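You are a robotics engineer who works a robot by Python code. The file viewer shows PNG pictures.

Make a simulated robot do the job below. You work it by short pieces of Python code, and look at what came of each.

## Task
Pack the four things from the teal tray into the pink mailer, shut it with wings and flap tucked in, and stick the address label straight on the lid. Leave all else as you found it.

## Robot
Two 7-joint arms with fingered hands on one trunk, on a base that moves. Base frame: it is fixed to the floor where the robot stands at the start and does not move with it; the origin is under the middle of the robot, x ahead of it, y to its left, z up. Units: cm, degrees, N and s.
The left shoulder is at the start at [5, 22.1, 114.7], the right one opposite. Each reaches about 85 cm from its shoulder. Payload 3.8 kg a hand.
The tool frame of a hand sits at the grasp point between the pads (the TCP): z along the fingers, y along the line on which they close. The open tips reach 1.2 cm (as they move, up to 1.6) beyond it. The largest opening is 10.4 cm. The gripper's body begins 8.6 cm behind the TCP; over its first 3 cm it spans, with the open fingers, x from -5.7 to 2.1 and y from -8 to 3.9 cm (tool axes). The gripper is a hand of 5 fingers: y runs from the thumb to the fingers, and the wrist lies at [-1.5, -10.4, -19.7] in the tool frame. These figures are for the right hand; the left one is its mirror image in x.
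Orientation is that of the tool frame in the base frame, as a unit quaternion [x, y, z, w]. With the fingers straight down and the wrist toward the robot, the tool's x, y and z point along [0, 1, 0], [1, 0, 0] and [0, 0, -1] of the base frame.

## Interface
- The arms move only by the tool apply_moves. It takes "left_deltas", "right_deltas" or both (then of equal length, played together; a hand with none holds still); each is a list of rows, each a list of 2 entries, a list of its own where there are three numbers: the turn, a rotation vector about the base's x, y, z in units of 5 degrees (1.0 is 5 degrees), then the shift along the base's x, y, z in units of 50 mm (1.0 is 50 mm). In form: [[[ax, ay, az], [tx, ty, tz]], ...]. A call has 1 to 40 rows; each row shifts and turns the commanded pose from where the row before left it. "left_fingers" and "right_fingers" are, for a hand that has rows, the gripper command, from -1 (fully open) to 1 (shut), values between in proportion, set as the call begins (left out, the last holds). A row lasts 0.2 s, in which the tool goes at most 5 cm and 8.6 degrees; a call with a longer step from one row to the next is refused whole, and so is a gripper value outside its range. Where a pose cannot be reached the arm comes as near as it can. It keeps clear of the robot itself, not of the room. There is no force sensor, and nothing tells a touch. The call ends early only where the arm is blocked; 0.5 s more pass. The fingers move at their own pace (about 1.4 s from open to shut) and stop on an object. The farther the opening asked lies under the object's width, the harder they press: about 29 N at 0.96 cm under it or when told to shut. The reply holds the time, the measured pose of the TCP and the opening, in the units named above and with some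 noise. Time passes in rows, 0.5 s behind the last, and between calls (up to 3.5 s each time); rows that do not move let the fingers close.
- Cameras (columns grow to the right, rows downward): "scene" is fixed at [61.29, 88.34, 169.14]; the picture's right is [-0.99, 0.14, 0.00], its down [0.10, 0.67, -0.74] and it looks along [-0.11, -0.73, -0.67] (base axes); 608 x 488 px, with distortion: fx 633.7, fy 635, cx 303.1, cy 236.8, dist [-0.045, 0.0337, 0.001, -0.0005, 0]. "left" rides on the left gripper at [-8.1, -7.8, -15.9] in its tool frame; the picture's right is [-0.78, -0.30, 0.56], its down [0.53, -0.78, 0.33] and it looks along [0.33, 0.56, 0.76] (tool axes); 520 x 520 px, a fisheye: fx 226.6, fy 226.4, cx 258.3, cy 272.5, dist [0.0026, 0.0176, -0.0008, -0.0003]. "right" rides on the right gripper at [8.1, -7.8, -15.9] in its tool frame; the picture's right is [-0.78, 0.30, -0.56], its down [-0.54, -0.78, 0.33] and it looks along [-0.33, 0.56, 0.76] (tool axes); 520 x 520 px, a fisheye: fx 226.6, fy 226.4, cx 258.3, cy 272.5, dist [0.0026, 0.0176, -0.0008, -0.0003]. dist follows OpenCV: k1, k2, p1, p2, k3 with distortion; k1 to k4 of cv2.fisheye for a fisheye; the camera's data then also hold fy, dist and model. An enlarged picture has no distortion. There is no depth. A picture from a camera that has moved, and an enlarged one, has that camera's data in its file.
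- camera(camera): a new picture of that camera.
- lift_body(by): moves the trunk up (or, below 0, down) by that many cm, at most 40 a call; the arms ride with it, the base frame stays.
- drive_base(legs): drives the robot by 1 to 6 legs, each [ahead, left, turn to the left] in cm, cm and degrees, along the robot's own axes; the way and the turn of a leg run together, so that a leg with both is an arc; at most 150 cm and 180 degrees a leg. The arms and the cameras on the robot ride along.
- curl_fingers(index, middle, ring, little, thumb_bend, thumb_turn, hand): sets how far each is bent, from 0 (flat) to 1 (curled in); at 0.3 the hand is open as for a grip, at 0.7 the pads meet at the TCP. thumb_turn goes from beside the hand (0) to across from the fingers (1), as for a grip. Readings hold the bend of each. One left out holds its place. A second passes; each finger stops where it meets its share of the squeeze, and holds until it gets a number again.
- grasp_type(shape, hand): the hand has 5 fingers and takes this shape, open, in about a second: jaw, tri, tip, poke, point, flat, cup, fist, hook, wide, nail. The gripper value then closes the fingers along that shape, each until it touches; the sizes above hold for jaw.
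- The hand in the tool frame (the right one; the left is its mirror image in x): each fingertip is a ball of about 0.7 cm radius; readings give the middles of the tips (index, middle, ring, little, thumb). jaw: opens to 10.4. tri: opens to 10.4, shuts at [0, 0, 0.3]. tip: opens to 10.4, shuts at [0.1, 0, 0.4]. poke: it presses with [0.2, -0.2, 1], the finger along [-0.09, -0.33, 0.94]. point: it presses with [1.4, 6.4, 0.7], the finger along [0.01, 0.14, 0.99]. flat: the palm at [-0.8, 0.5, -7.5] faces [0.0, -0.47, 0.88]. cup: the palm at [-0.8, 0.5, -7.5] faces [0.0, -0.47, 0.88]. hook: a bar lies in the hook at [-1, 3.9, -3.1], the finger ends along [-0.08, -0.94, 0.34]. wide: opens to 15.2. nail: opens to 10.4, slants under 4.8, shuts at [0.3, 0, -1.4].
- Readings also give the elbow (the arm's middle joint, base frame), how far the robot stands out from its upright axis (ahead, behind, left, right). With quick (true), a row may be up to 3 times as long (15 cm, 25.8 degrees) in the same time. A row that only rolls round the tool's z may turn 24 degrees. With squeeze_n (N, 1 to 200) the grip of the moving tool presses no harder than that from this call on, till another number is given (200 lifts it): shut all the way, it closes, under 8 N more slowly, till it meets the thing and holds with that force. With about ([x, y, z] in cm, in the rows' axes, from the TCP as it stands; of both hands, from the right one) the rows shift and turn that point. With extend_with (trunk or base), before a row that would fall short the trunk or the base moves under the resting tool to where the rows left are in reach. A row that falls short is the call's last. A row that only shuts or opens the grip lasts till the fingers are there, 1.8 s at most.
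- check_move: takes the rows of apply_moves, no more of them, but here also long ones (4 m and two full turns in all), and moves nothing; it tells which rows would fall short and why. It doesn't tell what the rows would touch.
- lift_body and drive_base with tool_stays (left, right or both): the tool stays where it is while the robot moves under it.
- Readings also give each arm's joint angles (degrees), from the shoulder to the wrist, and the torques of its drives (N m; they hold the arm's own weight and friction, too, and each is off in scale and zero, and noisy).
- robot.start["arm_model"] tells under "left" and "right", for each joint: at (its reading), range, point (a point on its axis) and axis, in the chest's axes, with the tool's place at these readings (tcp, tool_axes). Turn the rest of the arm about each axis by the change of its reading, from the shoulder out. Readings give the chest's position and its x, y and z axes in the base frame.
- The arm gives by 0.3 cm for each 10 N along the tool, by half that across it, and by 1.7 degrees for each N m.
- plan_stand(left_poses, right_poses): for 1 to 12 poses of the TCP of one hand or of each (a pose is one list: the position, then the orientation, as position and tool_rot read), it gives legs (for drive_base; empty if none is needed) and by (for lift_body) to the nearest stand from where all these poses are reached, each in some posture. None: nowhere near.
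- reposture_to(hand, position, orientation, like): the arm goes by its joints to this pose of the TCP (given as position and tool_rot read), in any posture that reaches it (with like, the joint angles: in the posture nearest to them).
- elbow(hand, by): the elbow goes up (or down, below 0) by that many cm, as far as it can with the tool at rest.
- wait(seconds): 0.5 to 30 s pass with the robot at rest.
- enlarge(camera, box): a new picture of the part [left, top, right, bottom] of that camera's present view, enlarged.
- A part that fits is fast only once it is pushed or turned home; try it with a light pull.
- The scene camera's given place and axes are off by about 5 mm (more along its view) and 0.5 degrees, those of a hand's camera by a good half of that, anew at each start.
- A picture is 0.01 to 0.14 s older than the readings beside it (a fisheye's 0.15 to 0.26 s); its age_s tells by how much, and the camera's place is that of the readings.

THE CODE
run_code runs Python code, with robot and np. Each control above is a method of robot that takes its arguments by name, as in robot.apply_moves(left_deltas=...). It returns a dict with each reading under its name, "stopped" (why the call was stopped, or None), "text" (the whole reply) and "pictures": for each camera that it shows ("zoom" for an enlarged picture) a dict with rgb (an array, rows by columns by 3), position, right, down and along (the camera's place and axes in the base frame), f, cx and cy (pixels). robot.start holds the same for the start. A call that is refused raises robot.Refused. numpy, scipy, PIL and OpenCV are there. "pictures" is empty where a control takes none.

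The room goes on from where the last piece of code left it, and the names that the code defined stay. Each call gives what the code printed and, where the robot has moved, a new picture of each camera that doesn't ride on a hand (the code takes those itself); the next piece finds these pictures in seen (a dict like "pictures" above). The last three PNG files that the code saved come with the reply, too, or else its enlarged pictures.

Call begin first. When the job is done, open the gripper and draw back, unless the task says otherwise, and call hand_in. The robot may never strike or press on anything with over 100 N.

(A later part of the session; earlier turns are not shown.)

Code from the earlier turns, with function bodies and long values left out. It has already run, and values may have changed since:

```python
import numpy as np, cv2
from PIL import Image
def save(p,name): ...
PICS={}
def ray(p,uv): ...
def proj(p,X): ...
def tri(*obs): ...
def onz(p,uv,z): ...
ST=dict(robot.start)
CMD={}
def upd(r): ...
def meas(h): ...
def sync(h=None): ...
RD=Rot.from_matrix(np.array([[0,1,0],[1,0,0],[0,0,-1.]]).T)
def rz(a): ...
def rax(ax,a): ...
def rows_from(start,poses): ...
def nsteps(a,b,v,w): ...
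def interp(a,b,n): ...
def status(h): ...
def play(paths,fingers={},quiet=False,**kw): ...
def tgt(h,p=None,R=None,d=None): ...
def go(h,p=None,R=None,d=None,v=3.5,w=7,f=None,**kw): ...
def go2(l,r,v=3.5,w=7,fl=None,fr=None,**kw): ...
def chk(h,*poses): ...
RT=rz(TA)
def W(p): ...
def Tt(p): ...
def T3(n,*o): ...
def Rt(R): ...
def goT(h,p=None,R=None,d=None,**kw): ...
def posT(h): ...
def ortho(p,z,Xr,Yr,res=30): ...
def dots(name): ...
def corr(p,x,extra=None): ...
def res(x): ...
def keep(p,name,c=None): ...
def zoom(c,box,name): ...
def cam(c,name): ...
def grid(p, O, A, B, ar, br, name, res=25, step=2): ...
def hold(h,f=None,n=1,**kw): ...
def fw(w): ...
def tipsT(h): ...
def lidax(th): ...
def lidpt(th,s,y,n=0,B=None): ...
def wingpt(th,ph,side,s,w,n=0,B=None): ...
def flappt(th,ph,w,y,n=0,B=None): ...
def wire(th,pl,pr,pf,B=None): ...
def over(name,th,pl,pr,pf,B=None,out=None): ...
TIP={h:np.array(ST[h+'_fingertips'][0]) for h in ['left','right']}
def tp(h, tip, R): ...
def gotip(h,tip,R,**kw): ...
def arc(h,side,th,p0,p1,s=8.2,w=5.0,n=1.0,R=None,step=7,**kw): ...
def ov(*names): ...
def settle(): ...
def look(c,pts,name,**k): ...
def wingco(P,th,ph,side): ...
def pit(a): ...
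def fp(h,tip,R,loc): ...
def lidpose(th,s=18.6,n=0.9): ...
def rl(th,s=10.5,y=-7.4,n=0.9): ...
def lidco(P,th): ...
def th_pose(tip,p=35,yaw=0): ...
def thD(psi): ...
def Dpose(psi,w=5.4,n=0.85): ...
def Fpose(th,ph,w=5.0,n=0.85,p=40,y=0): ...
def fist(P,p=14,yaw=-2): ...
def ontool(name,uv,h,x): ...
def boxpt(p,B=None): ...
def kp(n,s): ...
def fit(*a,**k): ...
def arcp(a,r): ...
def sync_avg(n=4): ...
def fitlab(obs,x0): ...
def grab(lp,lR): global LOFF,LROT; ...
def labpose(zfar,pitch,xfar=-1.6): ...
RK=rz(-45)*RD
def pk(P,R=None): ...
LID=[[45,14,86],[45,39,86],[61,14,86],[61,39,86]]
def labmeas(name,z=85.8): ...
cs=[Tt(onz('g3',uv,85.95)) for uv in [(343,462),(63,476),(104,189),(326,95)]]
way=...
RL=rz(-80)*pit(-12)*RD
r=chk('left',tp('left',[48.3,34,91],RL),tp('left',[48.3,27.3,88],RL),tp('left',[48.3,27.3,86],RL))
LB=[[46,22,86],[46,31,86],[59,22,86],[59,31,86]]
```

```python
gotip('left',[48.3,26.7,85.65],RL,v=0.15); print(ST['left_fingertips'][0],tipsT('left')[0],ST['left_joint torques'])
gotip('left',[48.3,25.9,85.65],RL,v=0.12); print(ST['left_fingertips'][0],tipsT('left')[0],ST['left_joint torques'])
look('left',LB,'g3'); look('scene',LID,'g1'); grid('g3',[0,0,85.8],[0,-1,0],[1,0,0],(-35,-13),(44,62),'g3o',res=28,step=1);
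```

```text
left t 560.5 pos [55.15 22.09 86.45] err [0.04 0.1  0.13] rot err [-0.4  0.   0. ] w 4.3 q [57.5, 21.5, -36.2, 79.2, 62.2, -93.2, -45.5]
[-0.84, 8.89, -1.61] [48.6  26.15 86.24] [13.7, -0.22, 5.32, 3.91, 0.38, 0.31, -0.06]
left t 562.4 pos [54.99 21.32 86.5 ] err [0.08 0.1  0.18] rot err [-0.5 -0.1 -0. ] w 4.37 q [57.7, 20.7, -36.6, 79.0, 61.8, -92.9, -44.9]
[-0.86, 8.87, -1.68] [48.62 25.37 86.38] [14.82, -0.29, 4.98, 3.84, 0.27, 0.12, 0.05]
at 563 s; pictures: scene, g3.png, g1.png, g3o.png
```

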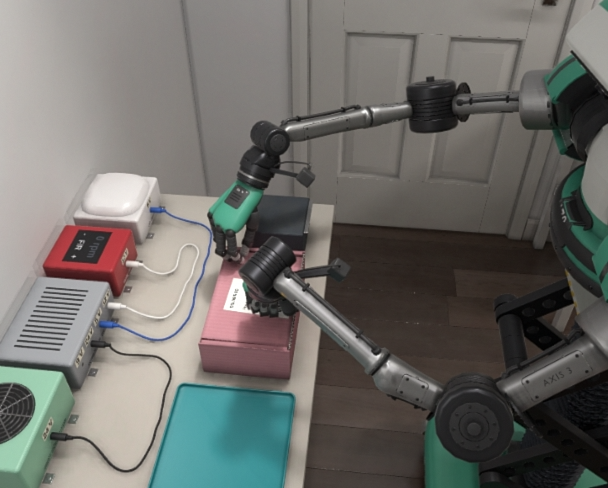

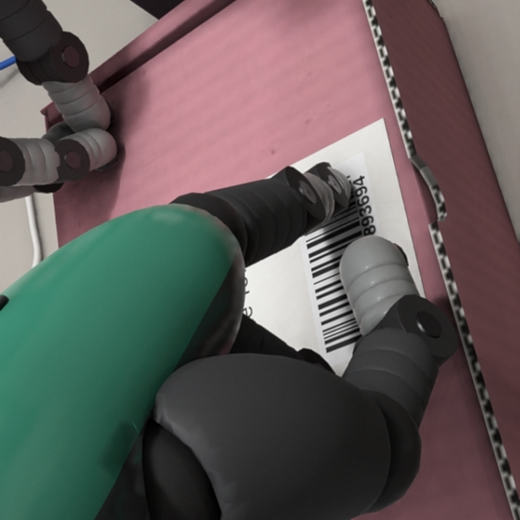

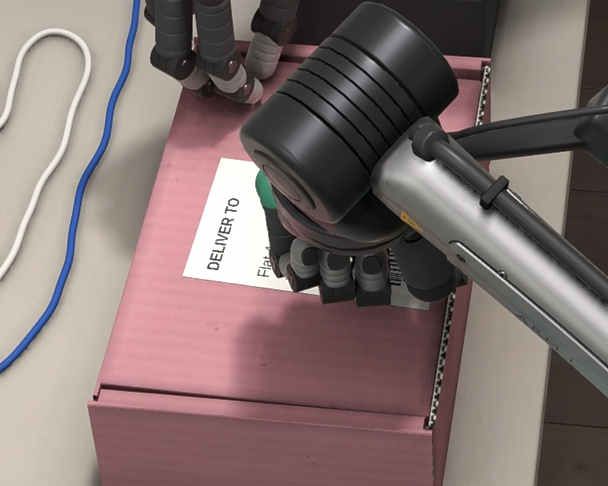

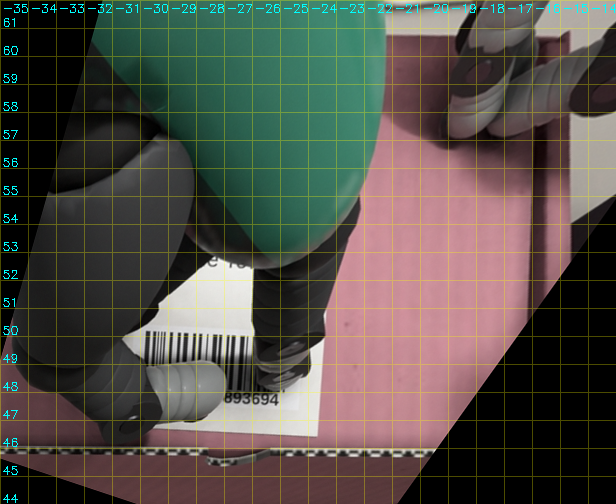

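```python
goT('left',d=[0,0,5],v=1)
goT('right',d=[0,0,4],v=1); goT('right',[54,2,98],rz(50)*RD,f=-1.0)
upd(robot.grasp_type(shape='poke',hand='left')); 
go('left',*pk([52,27,91]))
upd(robot.wait(seconds=1.5)); print(ST['left_fingertips'][0])
pts=[(0,0),(4.3,0),(4.3,2.5),(0,2.5),(-4.3,2.5),(-4.3,0),(-4.3,-2.5),(0,-2.5),(4.3,-2.5)]
for u,v in pts:
    q=rz(-3.6).apply([u,v,0])+[52.27,26.8,0]; zc=np.interp(q[0],[48,57.8],[86.55,86.9])
    go('left',*pk([q[0],q[1],zc+1.0]),v=2,quiet=True)
    go('left',*pk([q[0],q[1],zc-0.35]),v=0.35,quiet=True); hold('left',n=3,quiet=True)
    print((u,v),'z err',round(ST['left_position'][2]-CMD['left'][0][2],2),'tip',tipsT('left')[0],ST['left_joint torques'][:4])
    go('left',*pk([q[0],q[1],zc+1.0]),v=0.8,quiet=True)
goT('left',d=[0,0,5],v=2); goT('left',[52,50,95],rz(-65)*RD)
look('scene',LID+[[45,39,78]],'g1'); look('left',LID,'g3'); labmeas('g3'); grid('g3',[0,0,85.8],[0,-1,0],[1,0,0],(-39,-13),(44,62),'g2',res=28,step=1);
```

```text
left t 564.4 pos [54.85 21.19 91.5 ] err [-0.06 -0.03  0.18] rot err [-0.1 -0.1 -0.1] w 4.36 q [62.3, 20.1, -35.4, 80.2, 63.4, -98.3, -41.9]
right t 565.5 pos [60.04  2.93 90.74] err [-0.14 -0.1   0.24] rot err [ 0.1 -0.  -0.1] w 0.85 q [79.7, 24.8, -64.3, 63.6, 81.6, -63.3, -24.3]
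right t 567.1 pos [ 52.73 -11.8   98.36] err [-0.05 -0.22  0.36] rot err [ 0.1 -0.1  0.2] w 9.75 q [81.9, 47.6, -58.6, 76.6, 91.1, -72.4, -26.9]
left t 571.3 pos [57.16 13.39 91.37] err [-0.07  0.11  0.03] rot err [ 0.1 -0.2 -0.1] w 0.0 q [56.9, 14.4, -34.5, 85.6, 44.3, -81.7, -7.1]
[-0.29, 0.0, 0.28]
(0, 0) z err 0.21 tip [52.16 27.04 86.56] [13.49, 0.21, 4.56, 4.32]
(4.3, 0) z err 0.16 tip [56.46 26.72 86.72] [15.01, -0.73, 4.83, 3.94]
(4.3, 2.5) z err 0.24 tip [56.64 29.03 86.77] [14.31, 0.19, 3.6, 3.54]
(0, 2.5) z err 0.33 tip [52.49 29.45 86.69] [12.59, 0.2, 4.58, 3.92]
(-4.3, 2.5) z err 0.11 tip [47.99 29.64 86.39] [11.04, 1.04, 4.87, 3.15]
(-4.3, 0) z err 0.22 tip [48.12 27.12 86.44] [12.19, 0.29, 4.81, 2.69]
(-4.3, -2.5) z err 0.23 tip [47.68 24.76 86.49] [11.6, -0.71, 4.2, 3.58]
(0, -2.5) z err 0.21 tip [52.06 24.46 86.53] [11.92, -0.19, 3.41, 3.18]
(4.3, -2.5) z err 0.1 tip [56.08 24.15 86.66] [13.71, -0.64, 2.91, 3.6]
left t 611.2 pos [60.84  9.41 93.2 ] err [0.09 0.11 0.01] rot err [ 0.1 -0.2 -0. ] w 0.0 q [67.8, 8.8, -39.5, 69.0, 47.1, -76.7, -8.9]
left t 613.4 pos [63.03 35.58 94.92] err [ 0.17  0.19 -0.08] rot err [-0.2 -0.1  0.2] w 0.0 q [60.8, 35.7, -22.0, 73.9, 74.4, -92.9, -48.4]
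label centre 52.37 26.93 size 7.75 11.79 yaw -4.25
at 615 s; pictures: scene, g1.png, g3.png, g2.png
```

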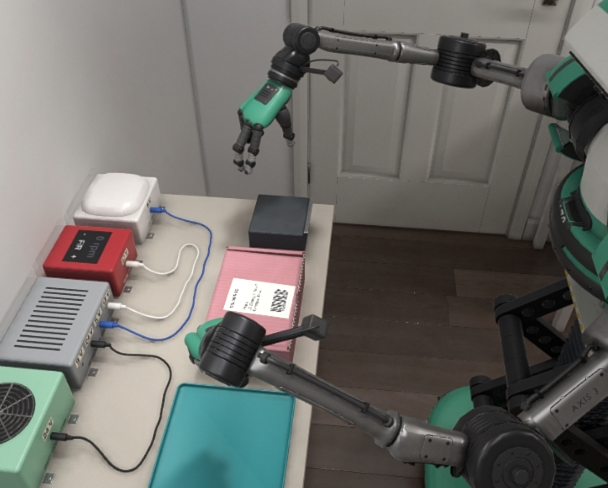

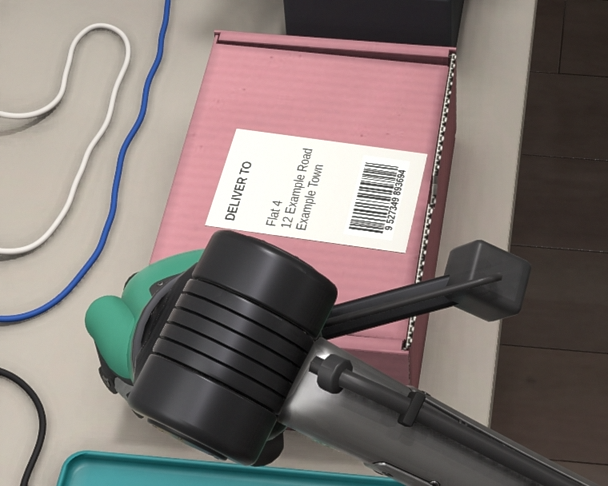

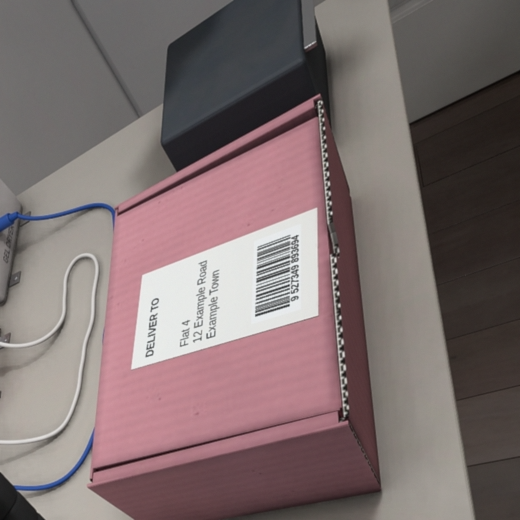

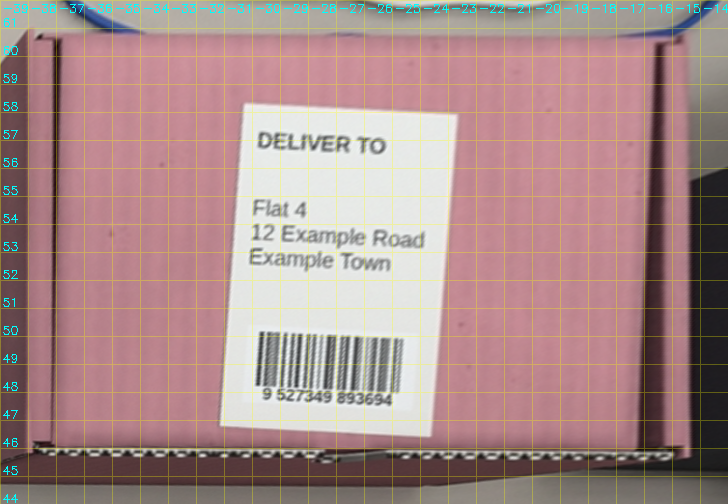

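```python
goT('left',[53,38,93],RK); go('left',*pk([52.3,26.9,89.5]))
for u,v in [(4.2,0),(4.2,2.4),(4.2,-2.4),(0,0),(-4.2,0),(-4.2,2.4),(-4.2,-2.4)]:
    q=rz(-3.3).apply([u,v,0])+[52.3,26.85,0]; zc=np.interp(q[0],[48,56.5],[86.42,86.73])
    go('left',*pk([q[0],q[1],zc+1.0]),v=2,quiet=True); t0=np.array(ST['left_joint torques'][:4])
    go('left',*pk([q[0],q[1],zc-0.45]),v=0.3,quiet=True); hold('left',n=5,quiet=True)
    print((u,v),'z err',round(ST['left_position'][2]-CMD['left'][0][2],2),'tip',tipsT('left')[0],(np.array(ST['left_joint torques'][:4])-t0).round(1))
    go('left',*pk([q[0],q[1],zc+1.0]),v=0.8,quiet=True)
goT('left',d=[0,0,6],v=2); goT('left',[46,58,99],rz(-55)*RD)
upd(robot.grasp_type(shape='jaw',hand='left')); upd(robot.grasp_type(shape='jaw',hand='right'))
goT('right',[46,0,101],rz(40)*RD)
upd(robot.wait(seconds=10))
look('scene',LID+[[45,39,78]],'g1'); look('right',LID+[[45,14,78]],'g2'); look('left',LID+[[45,39,78]],'g3');
```

```text
left t 618.0 pos [60.83 23.67 92.87] err [ 0.    0.15 -0.13] rot err [0.  0.  0.1] w 0.0 q [56.7, 27.1, -29.4, 87.0, 55.7, -82.5, -14.7]
left t 619.3 pos [57.37 12.93 89.78] err [-0.13 -0.18 -0.06] rot err [0.1 0.  0.1] w 0.0 q [57.4, 15.7, -37.9, 84.1, 45.8, -78.1, -6.0]
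(4.2, 0) z err 0.46 tip [56.41 26.67 86.81] [-4.7  1.2 -3.3 -2.9]
(4.2, 2.4) z err 0.5 tip [56.7  29.04 86.8 ] [-5.8  0.4 -3.6 -2.2]
(4.2, -2.4) z err 0.43 tip [56.14 24.36 86.79] [-4.6  1.3 -1.9 -2.2]
(0, 0) z err 0.49 tip [52.28 27.   86.64] [-4.5  0.6 -3.6 -2.3]
(-4.2, 0) z err 0.48 tip [48.1  27.4  86.53] [-6.   0.2 -4.  -2.1]
(-4.2, 2.4) z err 0.47 tip [48.2  29.66 86.52] [-5.2  1.2 -3.9 -2.5]
(-4.2, -2.4) z err 0.5 tip [47.69 24.7  86.5 ] [-4.5  0.8 -3.8 -2.4]
left t 652.3 pos [52.7  12.02 93.79] err [-0.05 -0.04  0.03] rot err [-0.2 -0.1  0.1] w 0.0 q [56.9, 16.2, -38.2, 95.5, 44.7, -85.3, 2.1]
left t 655.0 pos [58.75 44.73 98.83] err [-0.31  0.09 -0.17] rot err [-0.3  0.2 -0.2] w 0.0 q [49.2, 48.6, -8.6, 89.0, 79.6, -96.6, -38.8]
right t 658.3 pos [ 44.63 -11.82 101.36] err [ 0.1  -0.3   0.36] rot err [-0.1 -0.1 -0.2] w 9.82 q [78.0, 65.0, -55.1, 102.2, 88.9, -70.8, -6.4]
at 669 s; pictures: scene, g1.png, g2.png, g3.png
```

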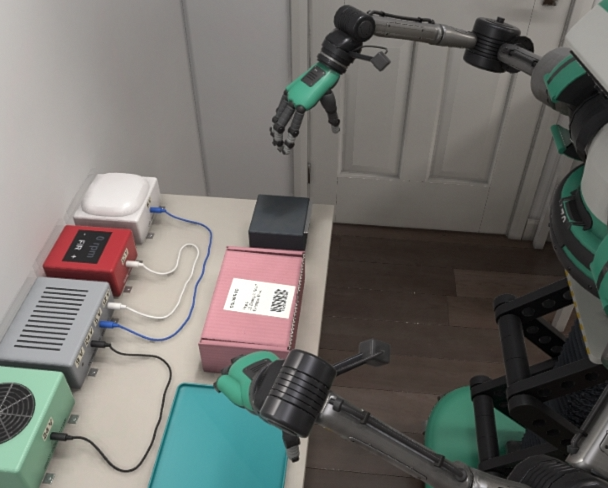

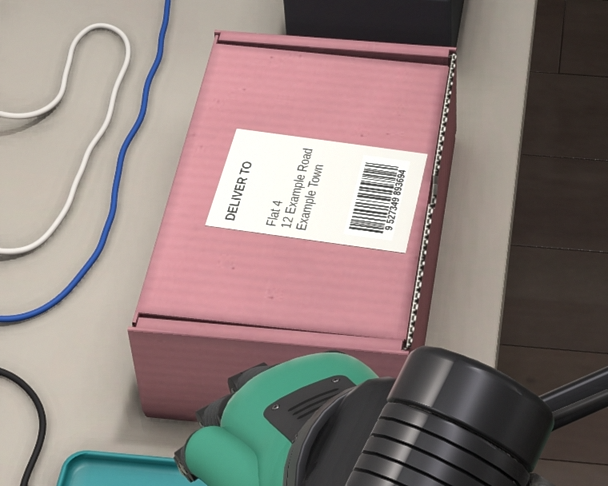

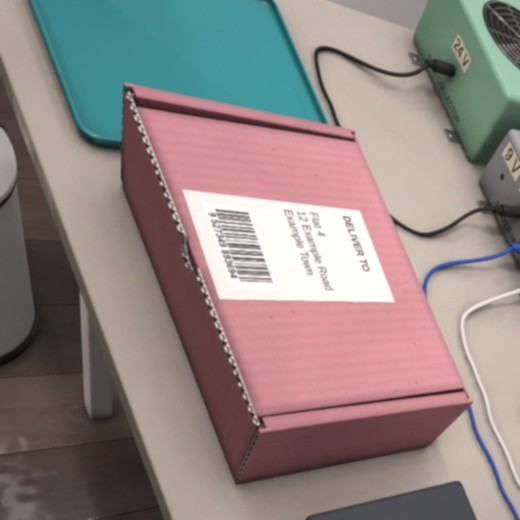

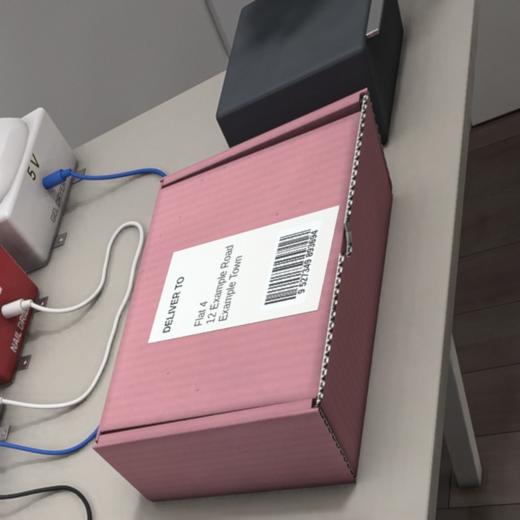

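```python
l=[T3('label',('g1',a),('g2',b),('g3',c)) for a,b,c in [((206,225),(360,210),(148,342)),((236,129),(395,302),(173,252)),((427,153),(219,299),(338,205)),((405,252),(183,190),(318,310))]]
b=[T3('box',('g1',a),('g2',b),('g3',c)) for a,b,c in [((128,330),(354,131),(94,446)),((216,32),(472,402),(161,177)),((456,47),(260,428),(367,87)),((408,350),(125,84),(319,408))]]
def yaw(q): 
    a=(q[0]-q[3])+(q[1]-q[2]); c=(q[0]-q[1])+(q[3]-q[2]); return np.degrees(np.arctan2(a[1],a[0])).round(1),np.degrees(np.arctan2(-c[0],c[1])).round(1)
print('label',yaw(l),'box',yaw(b))
goT('left',[40,60,104],rz(-55)*RD)
now=cam('scene','now'); Image.fromarray(np.hstack([PICS['S0']['rgb'][150:,:340],now['rgb'][150:,:340]])).resize((1360,676)).save('cmp.png')
print(ST['left_grip_width'],ST['right_grip_width'])
```

```text
label T [58.21 30.37 86.02] [0.07, 0.12, 0.06]
label T [57.88 22.78 85.95] [0.04, 0.07, 0.04]
label T [46.47 23.36 85.65] [0.06, 0.03, 0.04]
label T [46.85 30.96 85.62] [0.05, 0.1, 0.07]
box T [60.92 37.91 85.83] [0.07, 0.1, 0.11]
box T [60.67 14.47 85.88] [0.11, 0.07, 0.07]
box T [45.62 14.74 86.12] [0.06, 0.11, 0.06]
box T [45.84 37.98 86.01] [0.05, 0.11, 0.08]
label (np.float64(-2.9), np.float64(-2.7)) box (np.float64(-0.6), np.float64(-0.6))
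left t 669.8 pos [ 53.6   48.17 103.96] err [-0.15  0.1  -0.04] rot err [-0.1 -0.  -0.1] w 10.33 q [43.4, 59.1, -0.8, 99.0, 90.6, -99.4, -33.5]
10.33 9.82
at 670 s; pictures: scene, now.png, cmp.png
```

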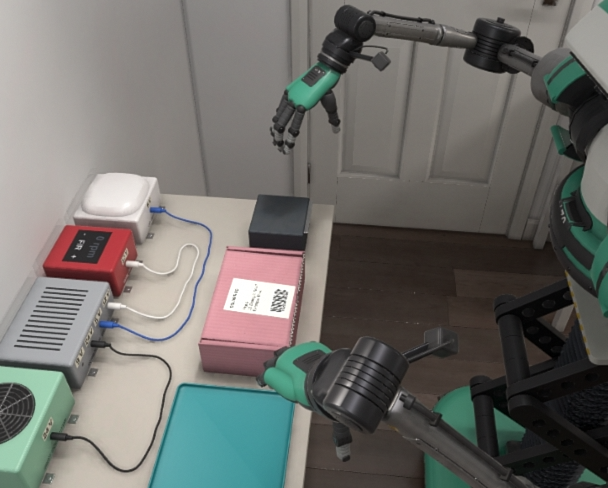

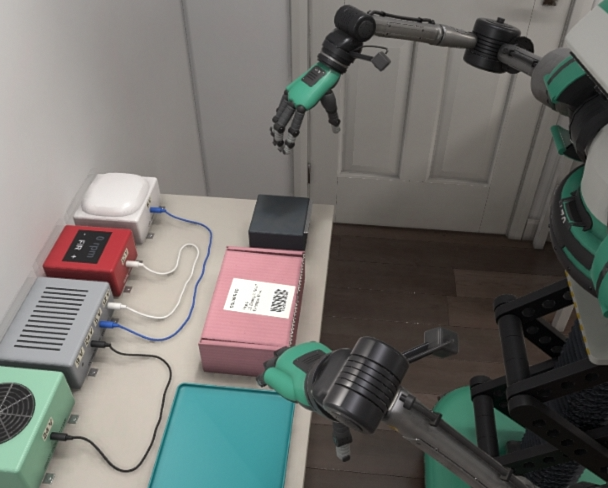

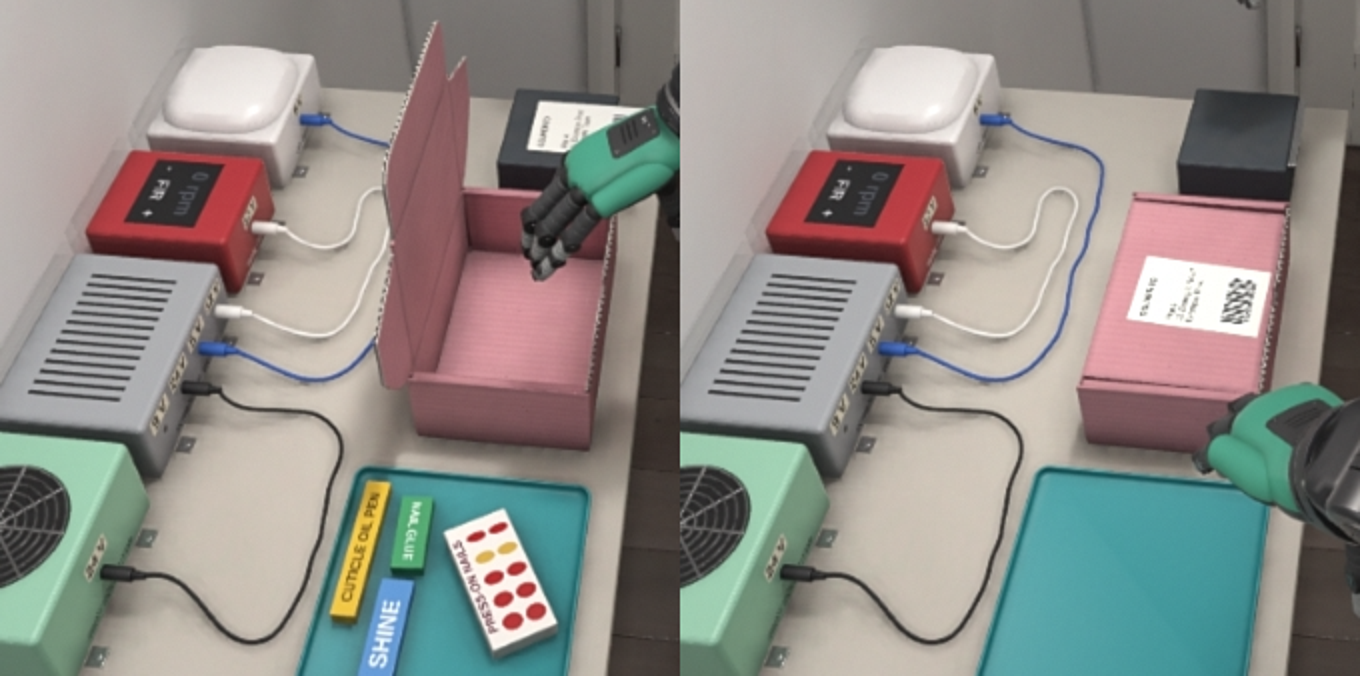

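Request:
hand_in()

```text
Handed in.
```

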